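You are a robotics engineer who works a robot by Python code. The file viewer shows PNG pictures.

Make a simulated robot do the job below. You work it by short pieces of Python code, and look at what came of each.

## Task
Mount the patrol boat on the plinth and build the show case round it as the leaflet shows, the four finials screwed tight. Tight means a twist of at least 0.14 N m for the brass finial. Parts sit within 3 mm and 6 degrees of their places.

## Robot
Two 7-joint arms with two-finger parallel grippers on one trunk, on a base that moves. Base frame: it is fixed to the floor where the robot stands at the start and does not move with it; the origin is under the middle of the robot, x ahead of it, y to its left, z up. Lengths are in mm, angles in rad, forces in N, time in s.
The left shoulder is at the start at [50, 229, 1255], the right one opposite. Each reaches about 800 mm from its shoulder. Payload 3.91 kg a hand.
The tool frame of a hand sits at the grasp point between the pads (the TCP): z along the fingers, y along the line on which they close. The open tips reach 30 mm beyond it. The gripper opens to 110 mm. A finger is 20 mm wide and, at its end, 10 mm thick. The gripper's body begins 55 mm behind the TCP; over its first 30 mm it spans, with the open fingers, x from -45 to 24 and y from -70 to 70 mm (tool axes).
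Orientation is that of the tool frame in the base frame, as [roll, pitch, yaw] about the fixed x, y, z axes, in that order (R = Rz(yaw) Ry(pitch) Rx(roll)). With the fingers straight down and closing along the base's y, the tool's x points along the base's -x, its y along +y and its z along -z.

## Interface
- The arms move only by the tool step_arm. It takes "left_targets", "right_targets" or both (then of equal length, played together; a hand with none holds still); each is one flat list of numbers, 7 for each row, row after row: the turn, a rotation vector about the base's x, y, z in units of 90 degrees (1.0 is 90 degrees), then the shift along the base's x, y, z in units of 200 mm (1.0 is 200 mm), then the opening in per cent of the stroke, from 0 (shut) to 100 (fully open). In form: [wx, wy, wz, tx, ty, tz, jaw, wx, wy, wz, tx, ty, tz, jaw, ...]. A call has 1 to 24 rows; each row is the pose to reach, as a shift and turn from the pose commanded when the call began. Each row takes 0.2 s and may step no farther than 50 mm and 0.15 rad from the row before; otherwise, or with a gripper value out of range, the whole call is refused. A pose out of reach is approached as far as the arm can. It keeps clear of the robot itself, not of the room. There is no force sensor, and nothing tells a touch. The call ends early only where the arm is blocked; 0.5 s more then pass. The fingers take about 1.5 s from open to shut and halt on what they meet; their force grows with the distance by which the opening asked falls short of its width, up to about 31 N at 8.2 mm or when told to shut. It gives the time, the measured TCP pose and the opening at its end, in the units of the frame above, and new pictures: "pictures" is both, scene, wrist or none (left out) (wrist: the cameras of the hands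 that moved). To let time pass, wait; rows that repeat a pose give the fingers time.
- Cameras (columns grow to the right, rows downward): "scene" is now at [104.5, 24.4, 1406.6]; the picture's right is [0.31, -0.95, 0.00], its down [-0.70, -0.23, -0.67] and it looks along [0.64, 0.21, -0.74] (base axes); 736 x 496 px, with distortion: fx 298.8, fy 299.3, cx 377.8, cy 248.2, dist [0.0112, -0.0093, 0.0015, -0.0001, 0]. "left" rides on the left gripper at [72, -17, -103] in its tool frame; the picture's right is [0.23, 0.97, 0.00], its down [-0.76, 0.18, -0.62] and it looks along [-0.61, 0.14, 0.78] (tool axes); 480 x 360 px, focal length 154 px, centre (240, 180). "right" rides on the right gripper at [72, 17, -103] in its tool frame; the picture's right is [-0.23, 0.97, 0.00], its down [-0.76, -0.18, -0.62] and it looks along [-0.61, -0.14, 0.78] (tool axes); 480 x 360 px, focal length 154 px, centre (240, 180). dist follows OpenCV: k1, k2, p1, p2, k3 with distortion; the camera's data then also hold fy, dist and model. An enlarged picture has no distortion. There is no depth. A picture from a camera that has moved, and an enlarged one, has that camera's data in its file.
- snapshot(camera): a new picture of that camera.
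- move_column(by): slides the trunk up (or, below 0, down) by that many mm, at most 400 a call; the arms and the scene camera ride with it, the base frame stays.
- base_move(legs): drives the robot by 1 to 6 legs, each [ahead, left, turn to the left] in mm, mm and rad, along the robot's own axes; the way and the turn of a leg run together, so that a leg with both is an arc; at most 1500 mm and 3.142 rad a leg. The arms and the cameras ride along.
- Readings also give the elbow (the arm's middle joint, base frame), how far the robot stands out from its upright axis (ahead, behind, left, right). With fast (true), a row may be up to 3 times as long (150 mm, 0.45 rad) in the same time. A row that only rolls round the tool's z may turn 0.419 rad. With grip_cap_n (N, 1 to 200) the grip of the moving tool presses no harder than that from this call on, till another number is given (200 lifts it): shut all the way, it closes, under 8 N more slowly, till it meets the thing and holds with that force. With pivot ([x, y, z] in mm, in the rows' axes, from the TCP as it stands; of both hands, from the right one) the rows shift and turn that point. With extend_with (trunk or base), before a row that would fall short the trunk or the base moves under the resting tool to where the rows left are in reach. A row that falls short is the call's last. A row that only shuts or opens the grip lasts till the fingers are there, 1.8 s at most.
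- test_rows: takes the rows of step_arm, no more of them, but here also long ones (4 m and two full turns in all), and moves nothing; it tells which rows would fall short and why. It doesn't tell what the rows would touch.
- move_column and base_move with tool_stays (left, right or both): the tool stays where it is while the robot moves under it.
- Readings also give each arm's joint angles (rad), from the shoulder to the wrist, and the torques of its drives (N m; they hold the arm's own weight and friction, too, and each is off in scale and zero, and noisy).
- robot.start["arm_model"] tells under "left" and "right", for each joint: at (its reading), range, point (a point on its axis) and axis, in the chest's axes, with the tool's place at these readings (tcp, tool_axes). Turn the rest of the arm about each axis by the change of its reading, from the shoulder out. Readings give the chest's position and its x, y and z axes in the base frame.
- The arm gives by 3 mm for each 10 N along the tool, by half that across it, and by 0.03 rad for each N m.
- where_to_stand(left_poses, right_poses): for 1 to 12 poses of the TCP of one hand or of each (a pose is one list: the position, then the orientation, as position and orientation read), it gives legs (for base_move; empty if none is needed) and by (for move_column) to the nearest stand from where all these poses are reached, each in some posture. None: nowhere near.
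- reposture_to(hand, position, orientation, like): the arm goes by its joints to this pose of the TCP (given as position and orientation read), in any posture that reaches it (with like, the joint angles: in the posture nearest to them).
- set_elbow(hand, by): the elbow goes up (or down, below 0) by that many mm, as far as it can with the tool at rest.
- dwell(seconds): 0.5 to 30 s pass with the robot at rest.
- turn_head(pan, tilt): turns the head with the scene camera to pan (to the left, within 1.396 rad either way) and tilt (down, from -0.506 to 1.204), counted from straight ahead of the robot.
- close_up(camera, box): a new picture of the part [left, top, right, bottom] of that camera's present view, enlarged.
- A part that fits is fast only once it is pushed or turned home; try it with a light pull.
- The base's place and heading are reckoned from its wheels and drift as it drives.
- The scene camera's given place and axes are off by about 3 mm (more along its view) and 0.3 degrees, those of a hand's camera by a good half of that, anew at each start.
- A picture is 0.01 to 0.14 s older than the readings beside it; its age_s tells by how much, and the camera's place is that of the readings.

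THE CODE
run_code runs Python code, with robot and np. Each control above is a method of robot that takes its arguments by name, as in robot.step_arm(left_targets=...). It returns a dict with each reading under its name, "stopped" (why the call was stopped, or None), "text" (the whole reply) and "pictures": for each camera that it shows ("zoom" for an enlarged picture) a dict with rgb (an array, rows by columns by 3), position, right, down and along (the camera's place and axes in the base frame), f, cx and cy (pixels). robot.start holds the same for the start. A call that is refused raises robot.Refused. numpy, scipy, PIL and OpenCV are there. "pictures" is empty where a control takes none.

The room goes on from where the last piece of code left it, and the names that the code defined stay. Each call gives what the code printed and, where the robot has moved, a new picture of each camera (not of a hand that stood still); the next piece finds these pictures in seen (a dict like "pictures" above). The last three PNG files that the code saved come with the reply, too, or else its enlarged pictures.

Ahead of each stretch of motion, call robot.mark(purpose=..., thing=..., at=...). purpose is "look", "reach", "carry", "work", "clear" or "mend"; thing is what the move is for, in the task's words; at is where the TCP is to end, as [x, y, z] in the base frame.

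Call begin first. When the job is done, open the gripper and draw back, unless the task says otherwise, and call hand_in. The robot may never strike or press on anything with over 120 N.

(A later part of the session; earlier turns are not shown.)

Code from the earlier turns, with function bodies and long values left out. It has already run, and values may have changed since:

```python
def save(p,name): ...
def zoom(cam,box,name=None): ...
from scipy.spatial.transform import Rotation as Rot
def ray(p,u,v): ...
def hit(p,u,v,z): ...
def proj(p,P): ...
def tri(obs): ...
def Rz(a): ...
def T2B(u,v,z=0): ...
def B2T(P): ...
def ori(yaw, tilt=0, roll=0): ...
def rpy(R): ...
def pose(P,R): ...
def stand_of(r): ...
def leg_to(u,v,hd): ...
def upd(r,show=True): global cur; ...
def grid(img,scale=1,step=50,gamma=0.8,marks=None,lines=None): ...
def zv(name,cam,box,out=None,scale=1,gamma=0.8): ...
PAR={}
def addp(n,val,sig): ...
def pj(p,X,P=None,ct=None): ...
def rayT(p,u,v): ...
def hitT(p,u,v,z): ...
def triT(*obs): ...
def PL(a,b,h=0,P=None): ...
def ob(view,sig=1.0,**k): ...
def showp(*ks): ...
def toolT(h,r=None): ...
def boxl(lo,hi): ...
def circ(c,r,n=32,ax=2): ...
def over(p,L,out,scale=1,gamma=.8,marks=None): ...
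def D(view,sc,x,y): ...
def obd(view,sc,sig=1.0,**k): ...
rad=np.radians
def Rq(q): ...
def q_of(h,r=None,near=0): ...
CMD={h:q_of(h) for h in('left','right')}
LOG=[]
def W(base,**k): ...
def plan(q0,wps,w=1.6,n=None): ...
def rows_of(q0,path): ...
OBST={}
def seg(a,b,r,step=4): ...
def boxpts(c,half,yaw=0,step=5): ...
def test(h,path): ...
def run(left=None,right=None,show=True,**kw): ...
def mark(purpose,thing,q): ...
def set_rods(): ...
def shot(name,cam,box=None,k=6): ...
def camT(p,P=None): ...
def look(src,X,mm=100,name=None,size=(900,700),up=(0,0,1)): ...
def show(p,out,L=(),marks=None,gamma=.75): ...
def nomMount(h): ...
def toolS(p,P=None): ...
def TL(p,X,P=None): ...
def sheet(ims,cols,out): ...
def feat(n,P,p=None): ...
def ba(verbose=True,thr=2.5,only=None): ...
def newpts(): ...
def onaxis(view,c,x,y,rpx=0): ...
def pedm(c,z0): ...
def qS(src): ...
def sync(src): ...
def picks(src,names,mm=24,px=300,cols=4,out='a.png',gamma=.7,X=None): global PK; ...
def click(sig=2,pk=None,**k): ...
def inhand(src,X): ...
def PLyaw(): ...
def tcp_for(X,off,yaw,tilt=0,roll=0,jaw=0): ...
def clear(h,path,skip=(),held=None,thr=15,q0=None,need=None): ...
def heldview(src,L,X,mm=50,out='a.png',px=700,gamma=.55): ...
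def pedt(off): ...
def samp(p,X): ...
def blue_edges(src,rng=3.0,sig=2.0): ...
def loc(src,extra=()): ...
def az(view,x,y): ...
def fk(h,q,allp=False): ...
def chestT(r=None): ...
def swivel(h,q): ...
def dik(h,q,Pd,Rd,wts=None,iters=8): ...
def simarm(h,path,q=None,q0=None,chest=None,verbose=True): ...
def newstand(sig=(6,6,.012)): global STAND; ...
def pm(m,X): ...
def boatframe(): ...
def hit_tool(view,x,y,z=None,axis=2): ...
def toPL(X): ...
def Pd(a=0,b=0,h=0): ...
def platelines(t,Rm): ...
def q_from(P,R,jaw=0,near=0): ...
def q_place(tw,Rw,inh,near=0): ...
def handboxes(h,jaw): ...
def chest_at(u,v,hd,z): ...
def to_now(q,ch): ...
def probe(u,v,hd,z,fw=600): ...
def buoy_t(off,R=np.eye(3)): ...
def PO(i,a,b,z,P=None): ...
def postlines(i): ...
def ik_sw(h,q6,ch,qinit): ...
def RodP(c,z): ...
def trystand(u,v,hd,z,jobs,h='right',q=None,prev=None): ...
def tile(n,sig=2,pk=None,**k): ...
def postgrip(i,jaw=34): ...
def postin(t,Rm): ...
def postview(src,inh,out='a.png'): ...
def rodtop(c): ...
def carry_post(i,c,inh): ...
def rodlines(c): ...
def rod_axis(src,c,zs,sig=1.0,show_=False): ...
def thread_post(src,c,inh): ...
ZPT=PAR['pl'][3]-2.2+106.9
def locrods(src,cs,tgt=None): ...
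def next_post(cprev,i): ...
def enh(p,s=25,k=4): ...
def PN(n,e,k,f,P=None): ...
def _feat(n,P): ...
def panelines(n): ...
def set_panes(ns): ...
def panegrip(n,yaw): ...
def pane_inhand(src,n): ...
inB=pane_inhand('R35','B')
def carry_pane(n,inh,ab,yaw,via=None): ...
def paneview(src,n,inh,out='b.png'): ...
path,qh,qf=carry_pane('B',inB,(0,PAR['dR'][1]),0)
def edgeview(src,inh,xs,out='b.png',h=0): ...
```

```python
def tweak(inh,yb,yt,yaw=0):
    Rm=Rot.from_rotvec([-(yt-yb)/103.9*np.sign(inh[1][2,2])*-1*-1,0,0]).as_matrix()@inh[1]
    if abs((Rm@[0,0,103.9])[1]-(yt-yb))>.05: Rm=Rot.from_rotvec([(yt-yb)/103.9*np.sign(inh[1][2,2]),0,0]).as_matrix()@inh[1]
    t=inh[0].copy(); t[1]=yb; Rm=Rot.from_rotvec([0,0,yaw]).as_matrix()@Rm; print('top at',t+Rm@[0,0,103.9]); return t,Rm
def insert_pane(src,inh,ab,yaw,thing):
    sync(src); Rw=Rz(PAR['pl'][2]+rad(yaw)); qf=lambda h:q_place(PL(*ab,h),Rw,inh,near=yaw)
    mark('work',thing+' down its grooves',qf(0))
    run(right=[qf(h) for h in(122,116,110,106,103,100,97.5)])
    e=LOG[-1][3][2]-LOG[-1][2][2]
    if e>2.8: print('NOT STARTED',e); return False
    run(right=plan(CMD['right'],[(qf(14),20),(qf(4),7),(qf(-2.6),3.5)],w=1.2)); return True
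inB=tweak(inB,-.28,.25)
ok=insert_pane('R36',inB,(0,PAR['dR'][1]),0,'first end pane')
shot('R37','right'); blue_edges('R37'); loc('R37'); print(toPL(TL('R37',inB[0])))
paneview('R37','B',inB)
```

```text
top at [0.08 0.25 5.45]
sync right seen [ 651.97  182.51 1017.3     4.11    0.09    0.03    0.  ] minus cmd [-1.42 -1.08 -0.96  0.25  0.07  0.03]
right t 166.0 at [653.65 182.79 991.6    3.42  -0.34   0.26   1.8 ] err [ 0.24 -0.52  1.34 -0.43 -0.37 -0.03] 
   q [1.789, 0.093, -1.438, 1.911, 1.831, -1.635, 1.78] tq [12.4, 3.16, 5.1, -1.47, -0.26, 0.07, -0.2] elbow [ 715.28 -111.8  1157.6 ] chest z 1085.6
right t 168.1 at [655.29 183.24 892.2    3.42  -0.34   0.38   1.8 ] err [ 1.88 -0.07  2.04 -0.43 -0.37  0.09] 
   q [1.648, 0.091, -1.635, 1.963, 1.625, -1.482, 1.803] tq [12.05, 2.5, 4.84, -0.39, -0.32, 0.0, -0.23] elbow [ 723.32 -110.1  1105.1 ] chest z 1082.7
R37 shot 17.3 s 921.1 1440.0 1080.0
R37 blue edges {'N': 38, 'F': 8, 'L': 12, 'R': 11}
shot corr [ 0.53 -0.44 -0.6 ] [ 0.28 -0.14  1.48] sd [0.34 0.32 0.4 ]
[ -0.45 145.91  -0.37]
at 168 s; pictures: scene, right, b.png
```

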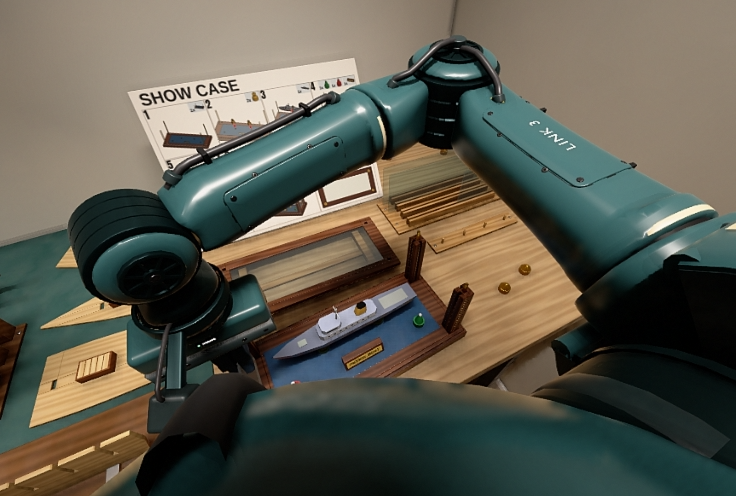

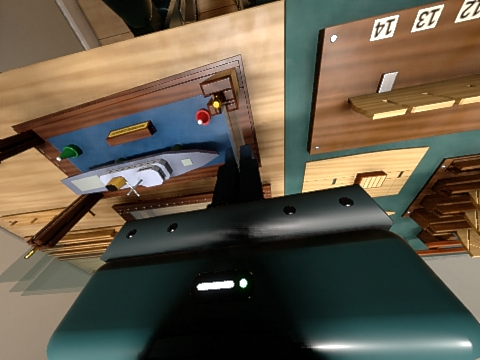

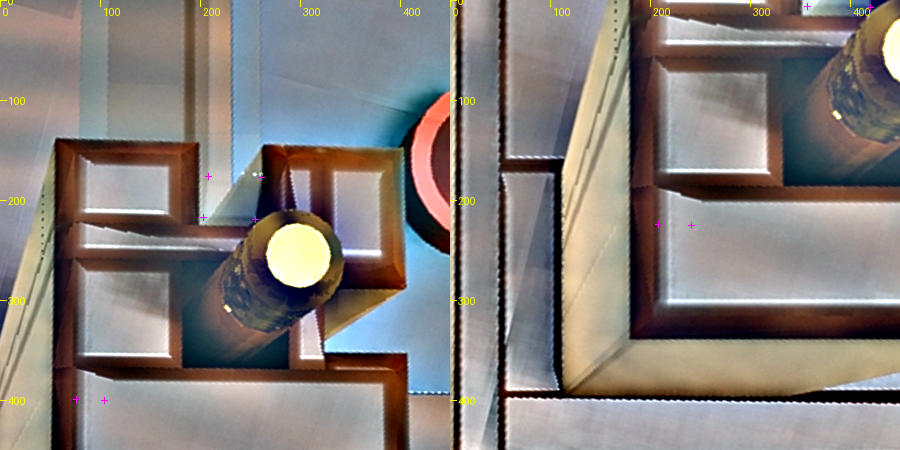

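```python
def next_pane(placed,n,yaw,via=None):
    OBST['g'+placed[0]]=boxpts(PL(*placed[1],52),[1.5,placed[2],52],PAR['pl'][2]+rad(placed[3]),4)
    q0=CMD['right'].copy(); q1=W(q0,dz=2.3,jaw=14); qg=panegrip(n,yaw); d=qg[:2]-q1[:2]; d/=np.linalg.norm(d)
    path=plan(q1,[(W(q1,z=945),30),W(q1,z=958,d=[*(d*20),0])]+[W(qg,**k) for k in(via or [])]+[W(qg,z=950,d=[*(-d*12),0]),(W(qg,z=915),28),(qg,16)])
    clear('right',path,skip=['g'+placed[0]],q0=q1,need=3); simarm('right',path)
    mark('clear','pane',W(q1,z=950)); run(right=[W(q0,dz=2),q1],show=False)
    mark('reach','next pane',qg); run(right=np.vstack([path,W(qg,jaw=0)]))
PAR['pnA'][:2]=868.7; set_panes('ACD')
next_pane(('L',(0,146),50.8,90),'A',-90)
shot('R38','right')
picks('R38',['fin1','fin2','fin3','fin4','scr1','scr2'],px=200,mm=30,cols=6,out='a.png')
inA=pane_inhand('R38','A'); paneview('R38','A',inA)
```

```text
clearance right 21 rows {('paneA', 'f1'): (5.0, 21.0), ('paneA', 'f2'): (5.0, 21.0), ('paneA', 'f1b'): (5.0, 21.0), ('paneA', 'f2b'): (5.0, 21.0)}
sim right end q [ 1.59  1.11 -1.66  1.22  1.6  -1.51  1.68] swivel 94 elbow end [ 568.88 -367.88 1084.11] min v -375.0 min z 1084.0 miss 0.0
right t 173.8 at [ 869.44 -356.55  876.4   -90.21   -0.29    0.03    1.8 ] err [ 0.74 -0.12  1.14 -0.21 -0.29  0.03] 
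   q [1.55, 1.103, -1.623, 1.211, 1.59, -1.501, 1.679] tq [13.85, 0.7, 5.05, -0.4, -0.14, 0.02, -0.2] elbow [ 567.48 -370.01 1083.3 ] chest z 1090.8
R38 shot 19.3 s 921.1 1440.0 1080.0
as it stood [  0.09  -1.99 112.03] hand lean [-0.17  0.02]
at 174 s; pictures: scene, right, a.png, b.png
```

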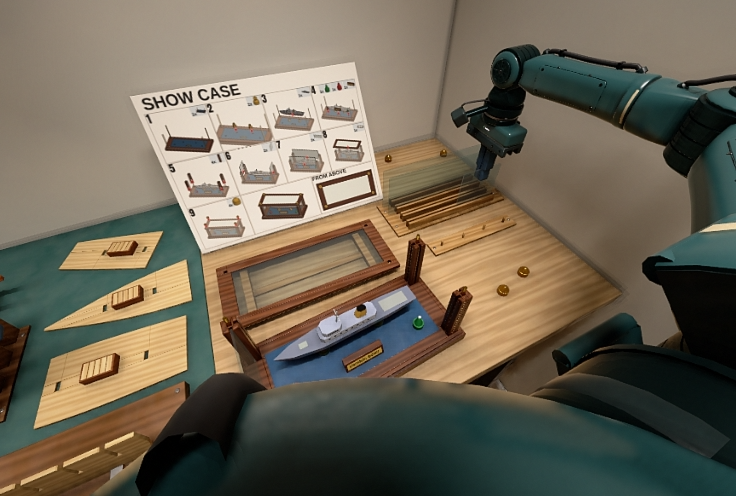

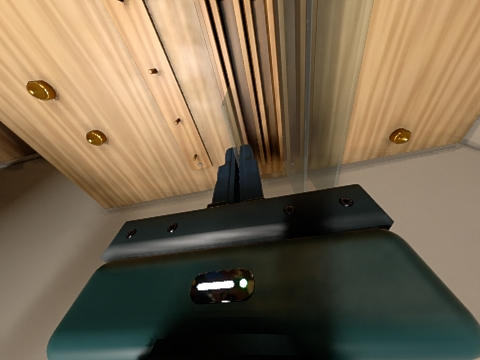

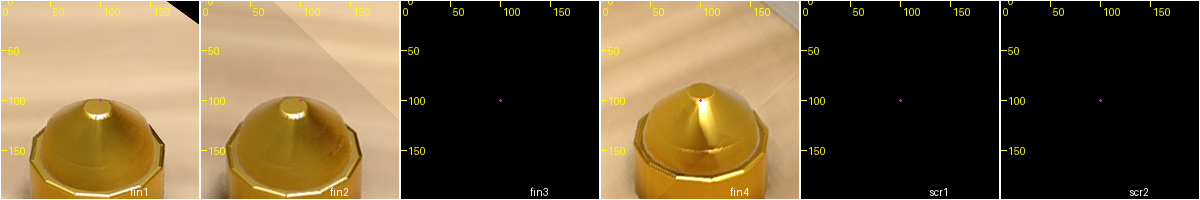

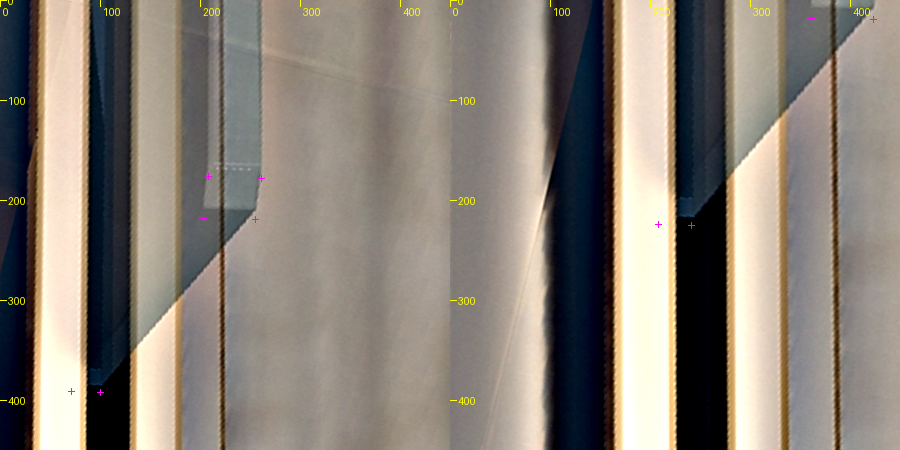

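```python
click(1.5,fin1=(97,107),fin2=(293,105),fin4=(702,91)); ba(False); showp('pt_fin4')
z_=pane_inhand('R38','A'); inA=(np.array([-.6,0,z_[0][2]]),z_[1])
CMD['right'][:6]+=(qS('R38')-CMD['right'])[:6]*.5
path,qh,qf=carry_pane('A',inA,(0,-PAR['dR'][1]),0)
mark('carry','second end pane',qh); run(right=path)
shot('R39','right'); blue_edges('R39'); loc('R39'); print(qS('R39')-CMD['right'])
edgeview('R39',inA,[48.7,38,25]); edgeview('R39',inA,[48.7,40,30],'c.png',103.9)
picks('R39',['rodNR','rodFL','rodNL','rball','gball','fin1'],px=200,mm=20,cols=6)
```

```text
pt_fin4 [1093.1211 -425.1229  777.9781] +- [1.13  1.232 1.219]
as it stood [ -0.66  -0.52 111.94] hand lean [-0.24 -0.08]
clearance right 20 rows {('rodFR', 'held'): (4.2, 20.0), ('rodNR', 'held'): (3.6, 20.0)}
sim right end q [ 1.85  1.14 -1.4   2.3   1.95 -1.8   1.15] swivel 85 elbow end [ 554.73 -373.23 1135.42] min v -386.0 min z 1088.0 miss 0.0
right t 178.3 at [ 674.03 -107.83 1023.1     3.68   -0.06   -0.09    1.8 ] err [ 1.19 -0.19  2.28 -0.19  0.18 -0.09] 
   q [1.894, 1.126, -1.431, 2.285, 1.969, -1.801, 1.143] tq [8.52, -0.25, 4.27, -2.27, -0.2, 0.04, -0.17] elbow [ 555.87 -372.07 1137.9 ] chest z 1085.8
R39 shot 20.4 s 921.1 1440.0 1080.0
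R39 blue edges {'N': 40, 'F': 36, 'L': 16, 'R': 19}
shot corr [-0.53  0.18  0.11] [-0.05  0.24  1.9 ] sd [0.48 0.45 0.36]
[ 0.8   0.55  1.41  0.06 -0.01 -0.12  0.  ]
at 178 s; pictures: scene, right, b.png, c.png, a.png
```

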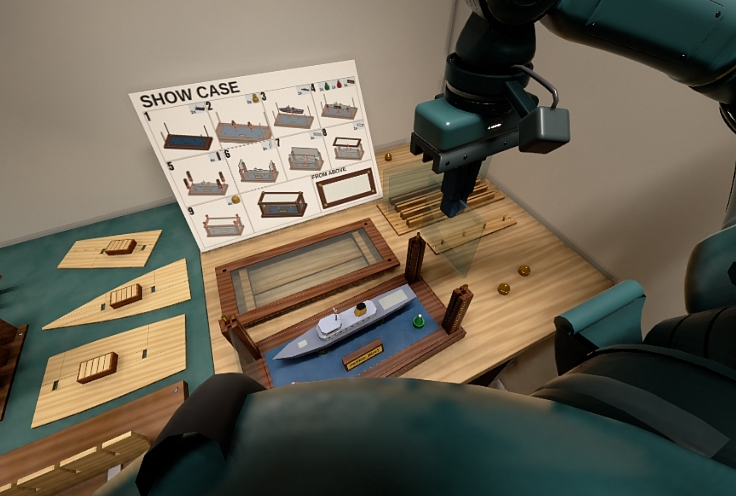

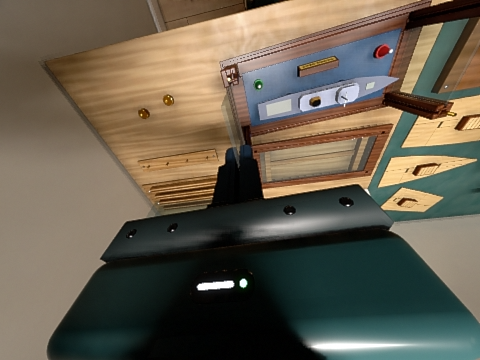

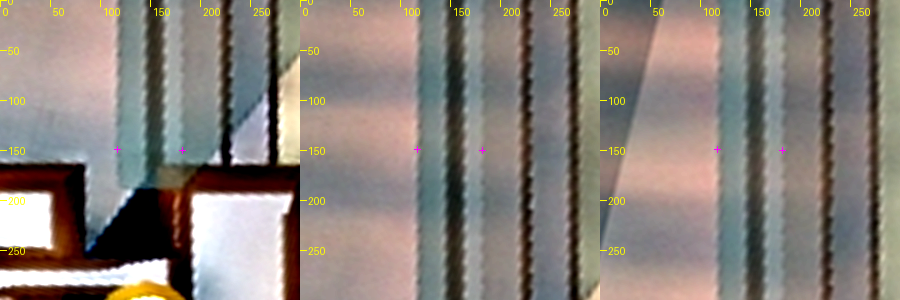

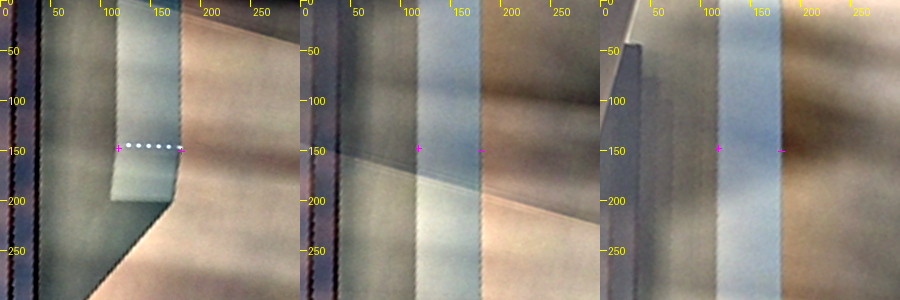

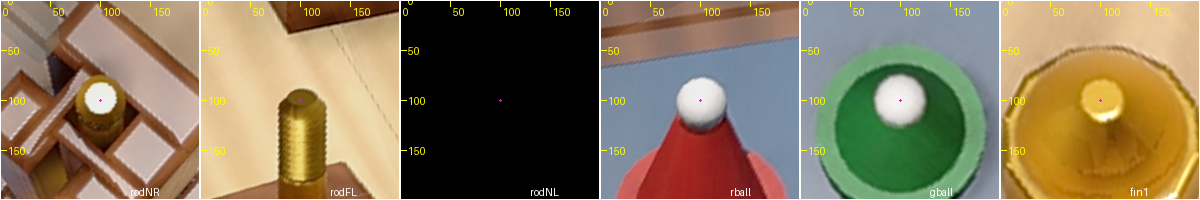

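```python
click(1.5,rodNR=(100,98),rodFL=(301,99),rball=(701,102),gball=(900,100),fin1=(1102,100)); loc('R39')
ok=insert_pane('R39',inA,(0,-PAR['dR'][1]),0,'second end pane')
shot('R40','right',[80,0,480,180]); blue_edges('R40'); loc('R40'); h_=toPL(TL('R40',inA[0])); print(h_)
paneview('R40','A',inA)
if ok and h_[2]<.8:
    set_panes('CD'); next_pane(('R',(0,-146),50.8,90),'C',90)
    shot('R41','right')
    picks('R41',['fin1','fin2','fin3','fin4','scr1','scr2'],px=200,mm=30,cols=6,out='a.png')
```

```text
shot corr [-0.73  0.23  0.08] [-0.02 -0.35  2.14] sd [0.26 0.25 0.17]
sync right seen [ 673.53 -106.98 1022.25    3.94   -0.22   -0.13    0.  ] minus cmd [ 0.7   0.67  1.43  0.07  0.02 -0.13]
right t 180.1 at [ 672.23 -107.67  993.4     3.68   -0.11   -0.03    1.8 ] err [-0.61 -0.02  0.58 -0.19  0.12 -0.03] 
   q [1.829, 1.154, -1.463, 2.332, 1.887, -1.745, 1.143] tq [8.41, -0.06, 4.21, -1.77, -0.25, 0.0, -0.2] elbow [ 550.02 -377.64 1126.4 ] chest z 1085.8
right t 182.1 at [ 673.41 -106.78  894.7     3.68   -0.17   -0.03    1.8 ] err [ 0.57  0.87  1.98 -0.19  0.07 -0.03] 
   q [1.669, 1.183, -1.665, 2.393, 1.599, -1.543, 1.136] tq [6.9, 0.12, 3.67, -0.4, -0.31, 0.06, -0.17] elbow [ 548.92 -382.2  1091.  ] chest z 1081.2
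R40 shot 13.1 s 921.1 1440.0 1080.0
R40 blue edges {'N': 37, 'F': 6, 'L': 5, 'R': 20}
shot corr [ 0.57 -0.34 -0.48] [-0.15  0.98 -0.08] sd [0.36 0.31 0.37]
[  -0.83 -145.38   -1.29]
clearance right 19 rows {('paneC', 'f1'): (5.0, 19.0), ('paneC', 'f2'): (4.9, 16.75), ('paneD', 'f2'): (10.0, 19.0), ('paneC', 'f1b'): (5.0, 19.0), ('paneC', 'f2b'): (5.0, 19.0), ('paneD', 'f2b'): (5.0, 19.0)}
sim right end q [ 1.57  0.88 -1.62  1.06  1.59 -1.52 -1.4 ] swivel 93 elbow end [ 625.85 -327.7  1079.08] min v -382.0 min z 1079.0 miss 0.0
right t 187.4 at [ 923.94 -297.75  875.     89.62   -0.06    0.44    2.4 ] err [-0.5  -2.14 -0.3  -0.38 -0.06  0.44] 
   q [1.571, 0.869, -1.614, 1.037, 1.593, -1.541, -1.403] tq [16.44, 1.22, 4.55, -0.06, -0.22, -0.04, -0.2] elbow [ 629.69 -323.49 1076.2 ] chest z 1078.0
R41 shot 18.9 s 921.1 1440.0 1080.0
at 187 s; pictures: scene, right, b.png, a.png
```

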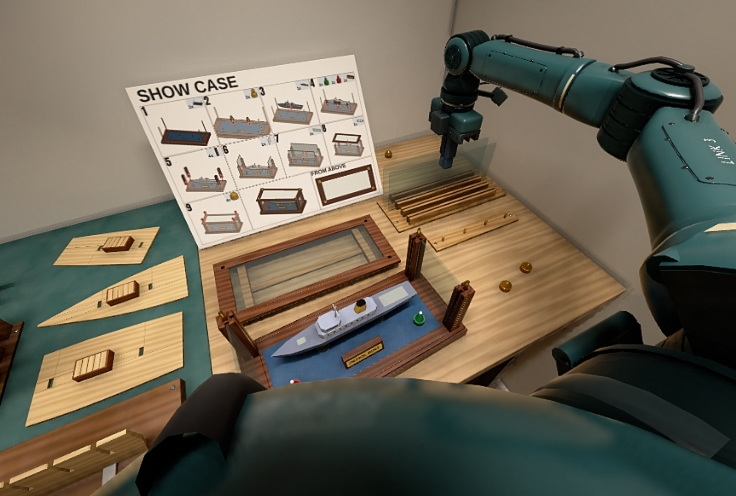

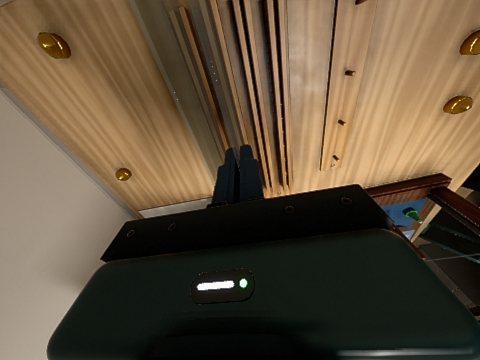

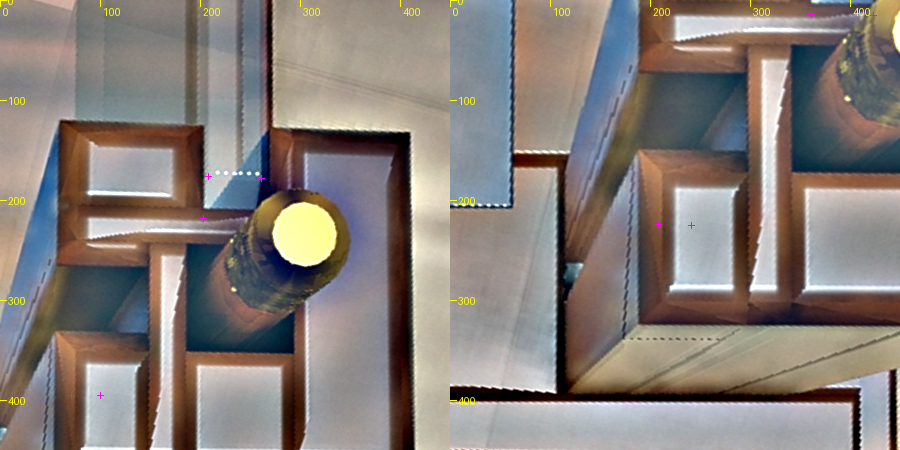

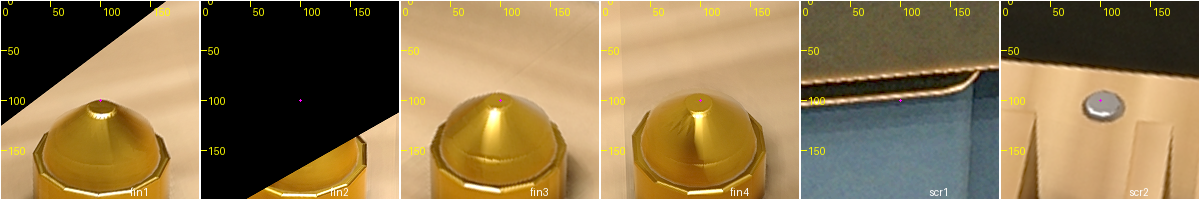

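```python
click(1.5,fin1=(101,107),fin3=(497,100),fin4=(697,104),scr2=(1104,104)); ba(False); showp('pnC','pnS'); print(qS('R41')-CMD['right'])
inC=pane_inhand('R41','C')
CMD['right'][:6]+=(qS('R41')-CMD['right'])[:6]*.5
path,qh,qf=carry_pane('C',inC,(PAR['dR'][0],0),90)
mark('carry','rear long pane',qh); run(right=path)
shot('R42','right'); blue_edges('R42'); loc('R42'); print(qS('R42')-CMD['right'])
edgeview('R42',inC,[100,70,40,15]); edgeview('R42',inC,[85,60,35],'c.png',103.9)
picks('R42',['rodNR','rodFR','rodNL','rball','gball','rodFL'],px=200,mm=20,cols=6)
```

```text
pnC [ 924.4329  924.2833 -295.526 ] +- [0.41  0.433 0.567]
pnS [101.4992 280.6972 868.3233 764.3541   2.9517   2.0192] +- [0.614 0.733 0.505 0.694 0.101 0.115]
[ 0.97 -1.46 -0.38 -0.17 -0.17  0.48  0.  ]
as it stood [ -1.86   0.07 110.56] hand lean [-0.17  0.48]
clearance right 16 rows {('paneD', 'f2b'): (11.0, 0.25), ('rodFR', 'held'): (3.1, 16.0), ('rodFL', 'held'): (5.3, 16.0)}
sim right end q [ 1.89  0.58 -1.47  2.01  1.93 -1.7  -0.17] swivel 94 elbow end [ 669.03 -252.09 1163.97] min v -332.0 min z 1078.0 miss 0.0
right t 191.0 at [ 716.49   39.53 1016.3    93.64   -0.23    0.03    2.  ] err [-2.58 -0.75 -3.18 -0.23 -0.06  0.03] 
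   q [1.869, 0.576, -1.47, 2.023, 1.915, -1.698, -0.159] tq [12.75, 0.72, 4.98, -2.33, -0.26, 0.02, -0.2] elbow [ 672.34 -253.16 1162.4 ] chest z 1081.8
R42 shot 19.8 s 921.1 1440.0 1080.0
R42 blue edges {'N': 22, 'F': 34, 'L': 16, 'R': 7}
shot corr [-0.94  0.22 -0.78] [-0.01  1.96  0.98] sd [0.49 0.49 0.33]
[-1.49 -0.43 -2.12  0.01 -0.08  0.17  0.  ]
at 191 s; pictures: scene, right, b.png, c.png, a.png
```

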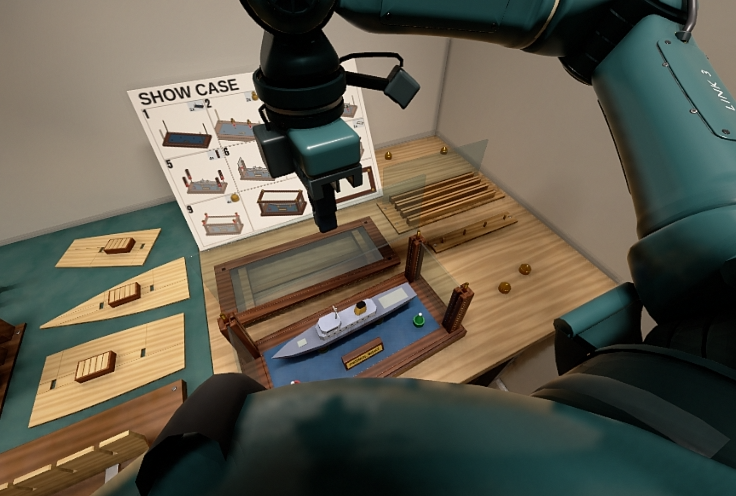

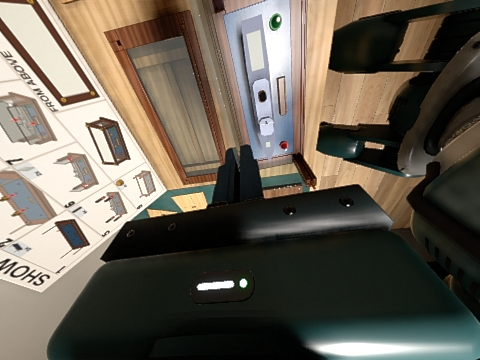

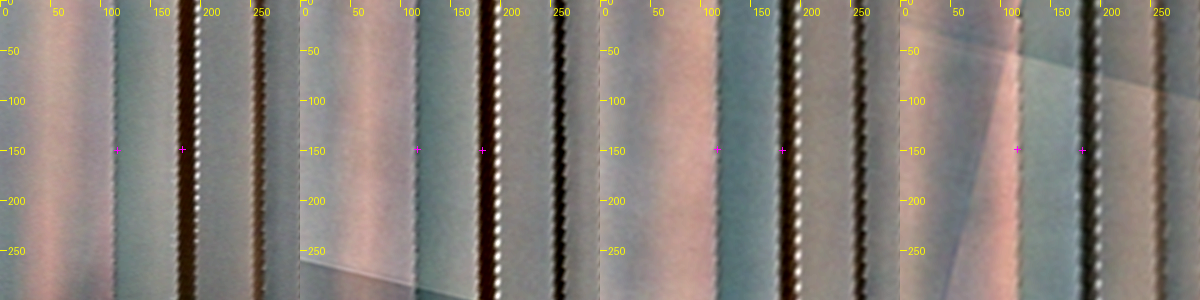

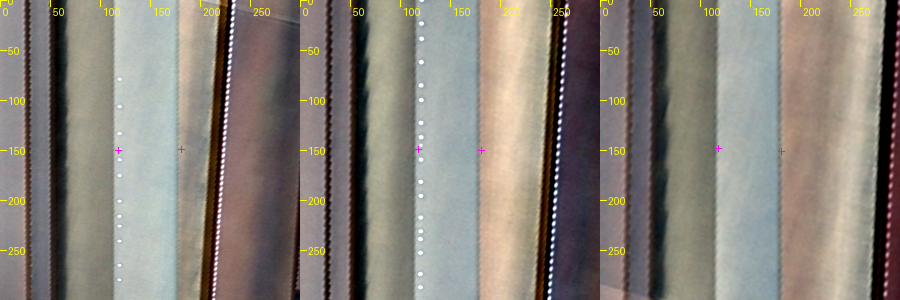

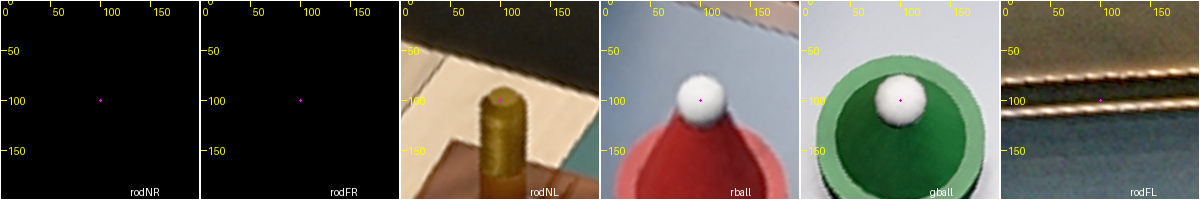

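```python
click(1.5,rodNL=(503,97),rball=(701,100),gball=(900,99)); loc('R42'); print(qS('R42')-CMD['right'])
inC2=tweak(inC,-.13,-.05,.0028)
def scene_ends(name,src,inh,L,cs):
    shot(name,'scene',[160,150,560,400]); blue_edges(name,3,1.5); loc(name); ims=[]
    for s in(1,-1):
        X=TL(src,inh[0]+inh[1]@[s*L,0,0]); p=look(name,X,50,size=(500,500))
        m_=[TL(src,inh[0]+inh[1]@[s*a,y,h]) for a,h in((L,2),(L-2,0),(L,25)) for y in(1.5,-1.5)]+[rodtop(c) for c in cs]
        ims.append(grid(enh(p,40,2.5),1,100,1,marks=pj(p,np.array(m_))))
    sheet(ims,2,'a.png')
scene_ends('S7','R42',inC2,PAR['pnS'][1]/2,['FL','FR'])
```

```text
shot corr [-1.12  0.03 -1.  ] [0.63 1.41 1.62] sd [0.4  0.42 0.22]
[-1.69 -0.48 -2.31  0.05 -0.06  0.13  0.  ]
top at [-1.55 -0.05  6.66]
S7 shot 26.3 s 1792.8000000000002 2358.0 1638.0
S7 blue edges {'N': 25, 'F': 6, 'L': 12, 'R': 20}
shot corr [-0.04  0.02 -0.18] [0.32 2.34 1.46] sd [0.51 0.57 0.35]
at 191 s; pictures: a.png
```

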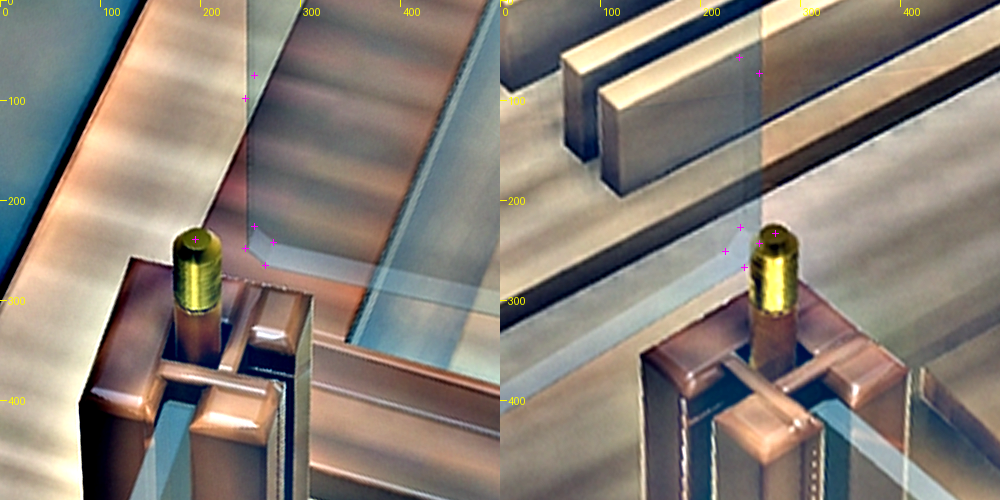

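```python
ok=insert_pane('R42',inC2,(PAR['dR'][0],0),90,'rear long pane')
shot('R43','right',[80,0,480,180]); blue_edges('R43'); loc('R43'); h_=toPL(TL('R43',inC2[0])); print(h_)
if ok and h_[2]<.8:
    set_panes('D'); next_pane(('F',(56,0),140.4,0),'D',90)
    shot('R44','right')
    picks('R44',['fin1','fin2','fin3','fin4','scr1','scr2'],px=200,mm=30,cols=6,out='a.png')
```

```text
sync right seen [ 717.37   39.8  1017.17   93.92   -0.23    0.13    0.  ] minus cmd [-1.69 -0.48 -2.31  0.05 -0.06  0.13]
right t 192.8 at [720.5   40.11 993.7   93.64  -0.23   0.03   2.  ] err [ 1.47 -0.17  2.22 -0.39 -0.06 -0.01] 
   q [1.826, 0.578, -1.496, 2.044, 1.859, -1.665, -0.154] tq [12.81, 0.87, 4.93, -1.89, -0.32, -0.01, -0.25] elbow [ 674.39 -253.   1151.2 ] chest z 1081.8
right t 194.8 at [719.5   40.57 892.9   93.82   0.11  -0.09   2.  ] err [ 0.47  0.29  1.52 -0.22  0.28 -0.14] 
   q [1.667, 0.59, -1.649, 2.105, 1.625, -1.506, -0.131] tq [13.49, 0.84, 5.16, -0.43, -0.35, -0.01, -0.22] elbow [ 680.58 -254.62 1098.2 ] chest z 1077.8
R43 shot 13.9 s 921.1 1440.0 1080.0
R43 blue edges {'N': 34, 'F': 23}
shot corr [0.09 0.05 0.17] [ 0.16 -0.    0.46] sd [0.47 0.64 0.27]
[57.03 -0.14 -0.14]
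clearance right 17 rows {('paneD', 'f1'): (5.0, 17.0), ('paneD', 'f2'): (4.9, 14.75), ('paneD', 'f1b'): (5.0, 17.0), ('paneD', 'f2b'): (5.0, 17.0)}
sim right end q [ 1.58  0.76 -1.64  0.85  1.61 -1.53 -1.49] swivel 93 elbow end [ 652.04 -300.56 1077.73] min v -335.0 min z 1078.0 miss 0.0
right t 199.7 at [ 953.15 -294.95  876.5    89.81    0.34   -0.03    2.5 ] err [ 0.78  0.54  1.18 -0.19  0.34 -0.03] 
   q [1.567, 0.75, -1.628, 0.829, 1.614, -1.524, -1.496] tq [17.88, 0.7, 4.03, -0.44, -0.2, 0.01, -0.2] elbow [ 651.56 -299.52 1081.8 ] chest z 1083.9
R44 shot 19.1 s 921.1 1440.0 1080.0
at 200 s; pictures: scene, right, a.png
```

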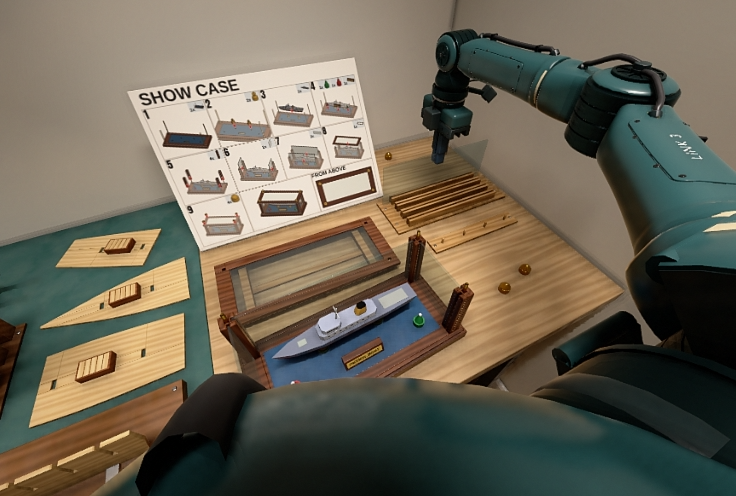

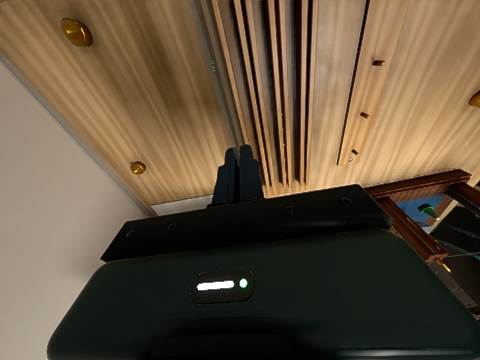

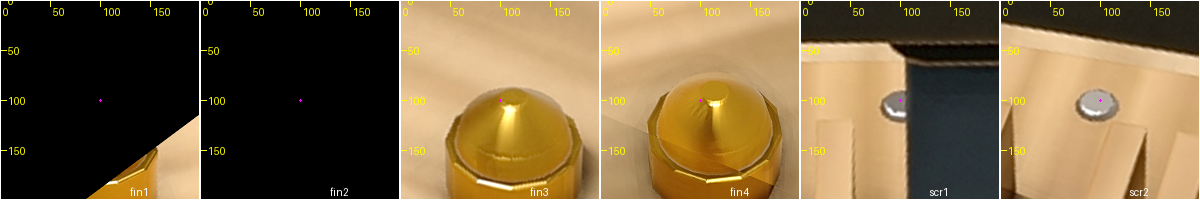

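```python
click(1.5,fin3=(513,96),fin4=(714,98),scr1=(902,105),scr2=(1097,103)); ba(False); showp('pnD','pt_fin3','pt_fin4'); print(qS('R44')-CMD['right'])
inD=pane_inhand('R44','D')
CMD['right'][:6]+=(qS('R44')-CMD['right'])[:6]*.5
path,qh,qf=carry_pane('D',inD,(-PAR['dR'][0],0),90,via=[dict(u=700,v=-20)])
mark('carry','front long pane',qh); run(right=path)
shot('R45','right'); blue_edges('R45'); loc('R45'); print(qS('R45')-CMD['right'])
edgeview('R45',inD,[100,70,40,15]); edgeview('R45',inD,[85,60,35],'c.png',103.9)
picks('R45',['rodFL','rball','gball'],px=200,mm=20,cols=6)
```

```text
pnD [ 952.3849  952.1449 -295.4711] +- [0.432 0.448 0.577]
pt_fin3 [1137.5173 -265.0223  777.975 ] +- [0.671 0.573 0.592]
pt_fin4 [1092.5733 -424.57    778.0403] +- [0.784 0.795 0.823]
[ 1.09 -0.23  2.64  0.15  0.3   0.    0.  ]
as it stood [  0.35   1.06 113.61] hand lean [0.3 0. ]
clearance right 18 rows {('rodFR', 'held'): (12.6, 13.0), ('rodNR', 'held'): (3.9, 18.0), ('rodNL', 'held'): (4.2, 18.0)}
sim right end q [ 2.    0.62 -1.43  2.37  2.1  -1.58  0.13] swivel 100 elbow end [ 650.64 -264.1  1197.28] min v -341.0 min z 1083.0 miss 0.0
right t 203.8 at [ 608.42   33.74 1022.5    93.39    0.46   -0.09    2.2 ] err [ 1.04 -0.3   0.1  -0.47  0.16 -0.09] 
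   q [2.012, 0.618, -1.431, 2.361, 2.101, -1.576, 0.141] tq [9.67, 0.37, 3.94, -3.28, -0.38, 0.05, -0.19] elbow [ 648.62 -263.42 1196.6 ] chest z 1083.9
R45 shot 20.6 s 921.1 1440.0 1080.0
R45 blue edges {'N': 33, 'F': 28, 'L': 4, 'R': 10}
shot corr [-0.54  0.51 -0.  ] [ 1.36  1.18 -0.3 ] sd [0.49 0.49 0.42]
[ 0.84 -0.15  0.08 -0.33  0.29 -0.11  0.  ]
at 204 s; pictures: scene, right, b.png, c.png, a.png
```

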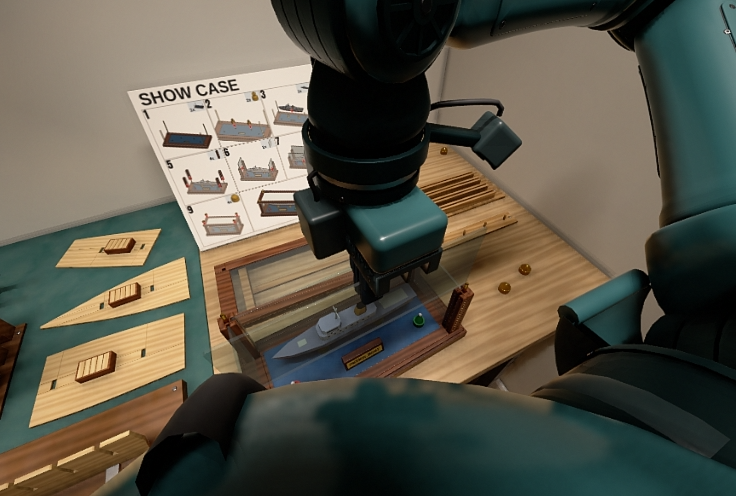

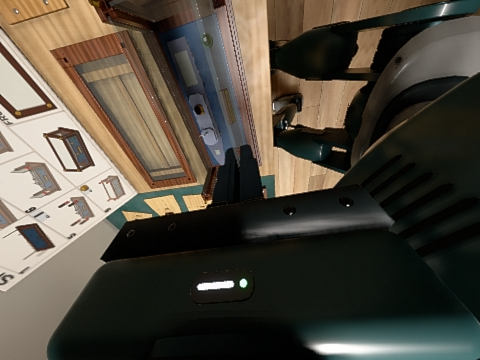

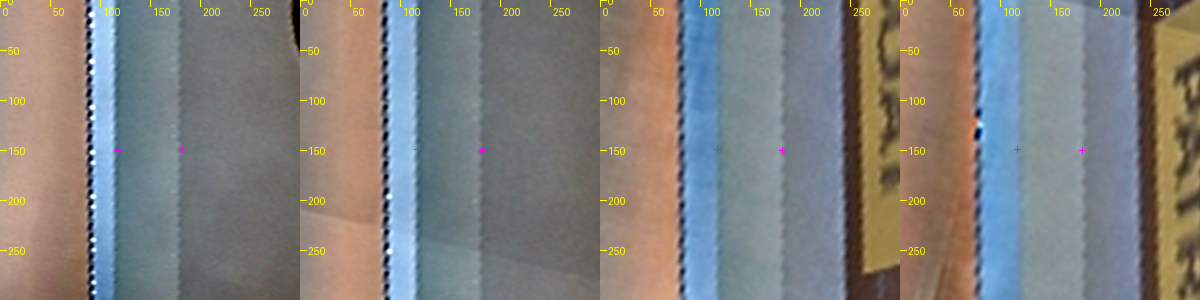

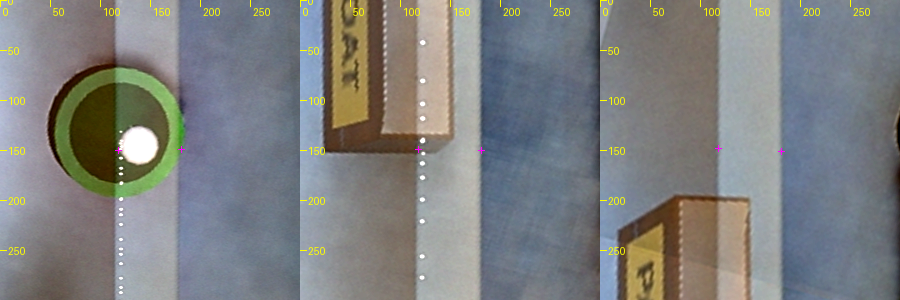

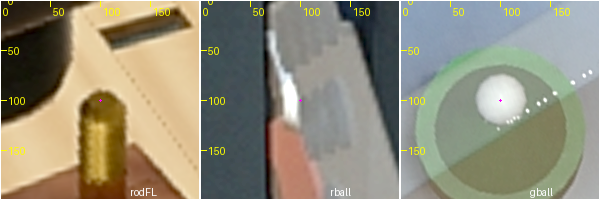

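```python
click(1.5,rodFL=(102,98),gball=(501,99)); loc('R45'); print(qS('R45')-CMD['right'])
inD2=tweak(inD,-.13,-.05,.0028)
scene_ends('S8','R45',inD2,PAR['pnS'][1]/2,['NL','NR'])
```

```text
shot corr [-0.81  0.61 -0.19] [ 1.12  0.36 -0.05] sd [0.39 0.45 0.26]
[ 0.68  0.   -0.14 -0.32  0.26 -0.15  0.  ]
top at [-0.2  -0.05  9.71]
S8 shot 33.0 s 1792.8000000000002 2358.0 1638.0
S8 blue edges {'N': 24, 'F': 8, 'L': 12, 'R': 14}
shot corr [-0.4   0.13  0.11] [0.24 1.22 0.33] sd [0.52 0.57 0.35]
at 204 s; pictures: a.png
```

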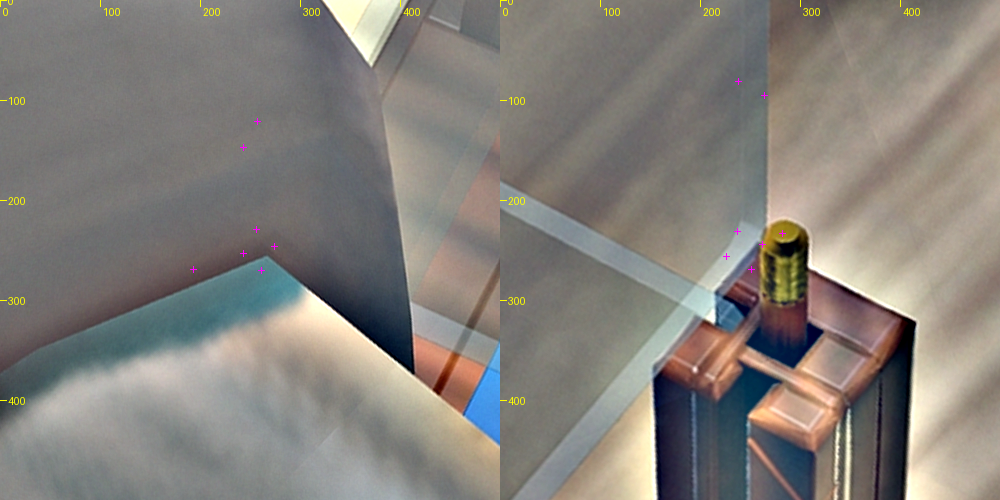

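```python
ok=insert_pane('R45',inD2,(-PAR['dR'][0],0),90,'front long pane')
shot('R46','right'); blue_edges('R46'); loc('R46'); h_=toPL(TL('R46',inD2[0])); print(h_)
show(look('S6',[850,30,780],400,'lidS6',(1200,700)),'a.png')
show(look('R42',[850,30,780],360,'lidR42',(1200,600),up=(1,0,0)),'b.png')
show(look('R34',[850,-110,775],190,'lidR34',(1000,500)),'c.png')
```

```text
sync right seen [ 608.06   34.04 1022.27   93.55    0.56   -0.15    0.  ] minus cmd [ 0.68  0.   -0.14 -0.32  0.26 -0.15]
right t 205.4 at [607.08  35.13 995.9   93.85   0.17   0.15   2.2 ] err [-0.26  1.09  1.5  -0.17 -0.13  0.11] 
   q [1.983, 0.609, -1.492, 2.4, 2.032, -1.531, 0.154] tq [9.88, 0.45, 4.06, -2.84, -0.18, 0.01, -0.18] elbow [ 655.09 -260.33 1189.6 ] chest z 1080.8
right t 207.4 at [606.76  35.16 896.3   93.85   0.29   0.15   2.2 ] err [-0.58  1.13  2.   -0.17 -0.02  0.11] 
   q [1.777, 0.578, -1.735, 2.48, 1.639, -1.4, 0.239] tq [10.05, 1.6, 3.87, -0.44, -0.33, 0.0, -0.22] elbow [ 677.52 -254.1  1132.4 ] chest z 1080.5
R46 shot 21.8 s 921.1 1440.0 1080.0
R46 blue edges {'F': 9, 'R': 8}
shot corr [-0.44 -0.81 -0.31] [-0.43  1.78 -2.63] sd [0.51 0.41 0.63]
[-56.87   0.17  -2.1 ]
at 207 s; pictures: scene, right, a.png, b.png, c.png
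```

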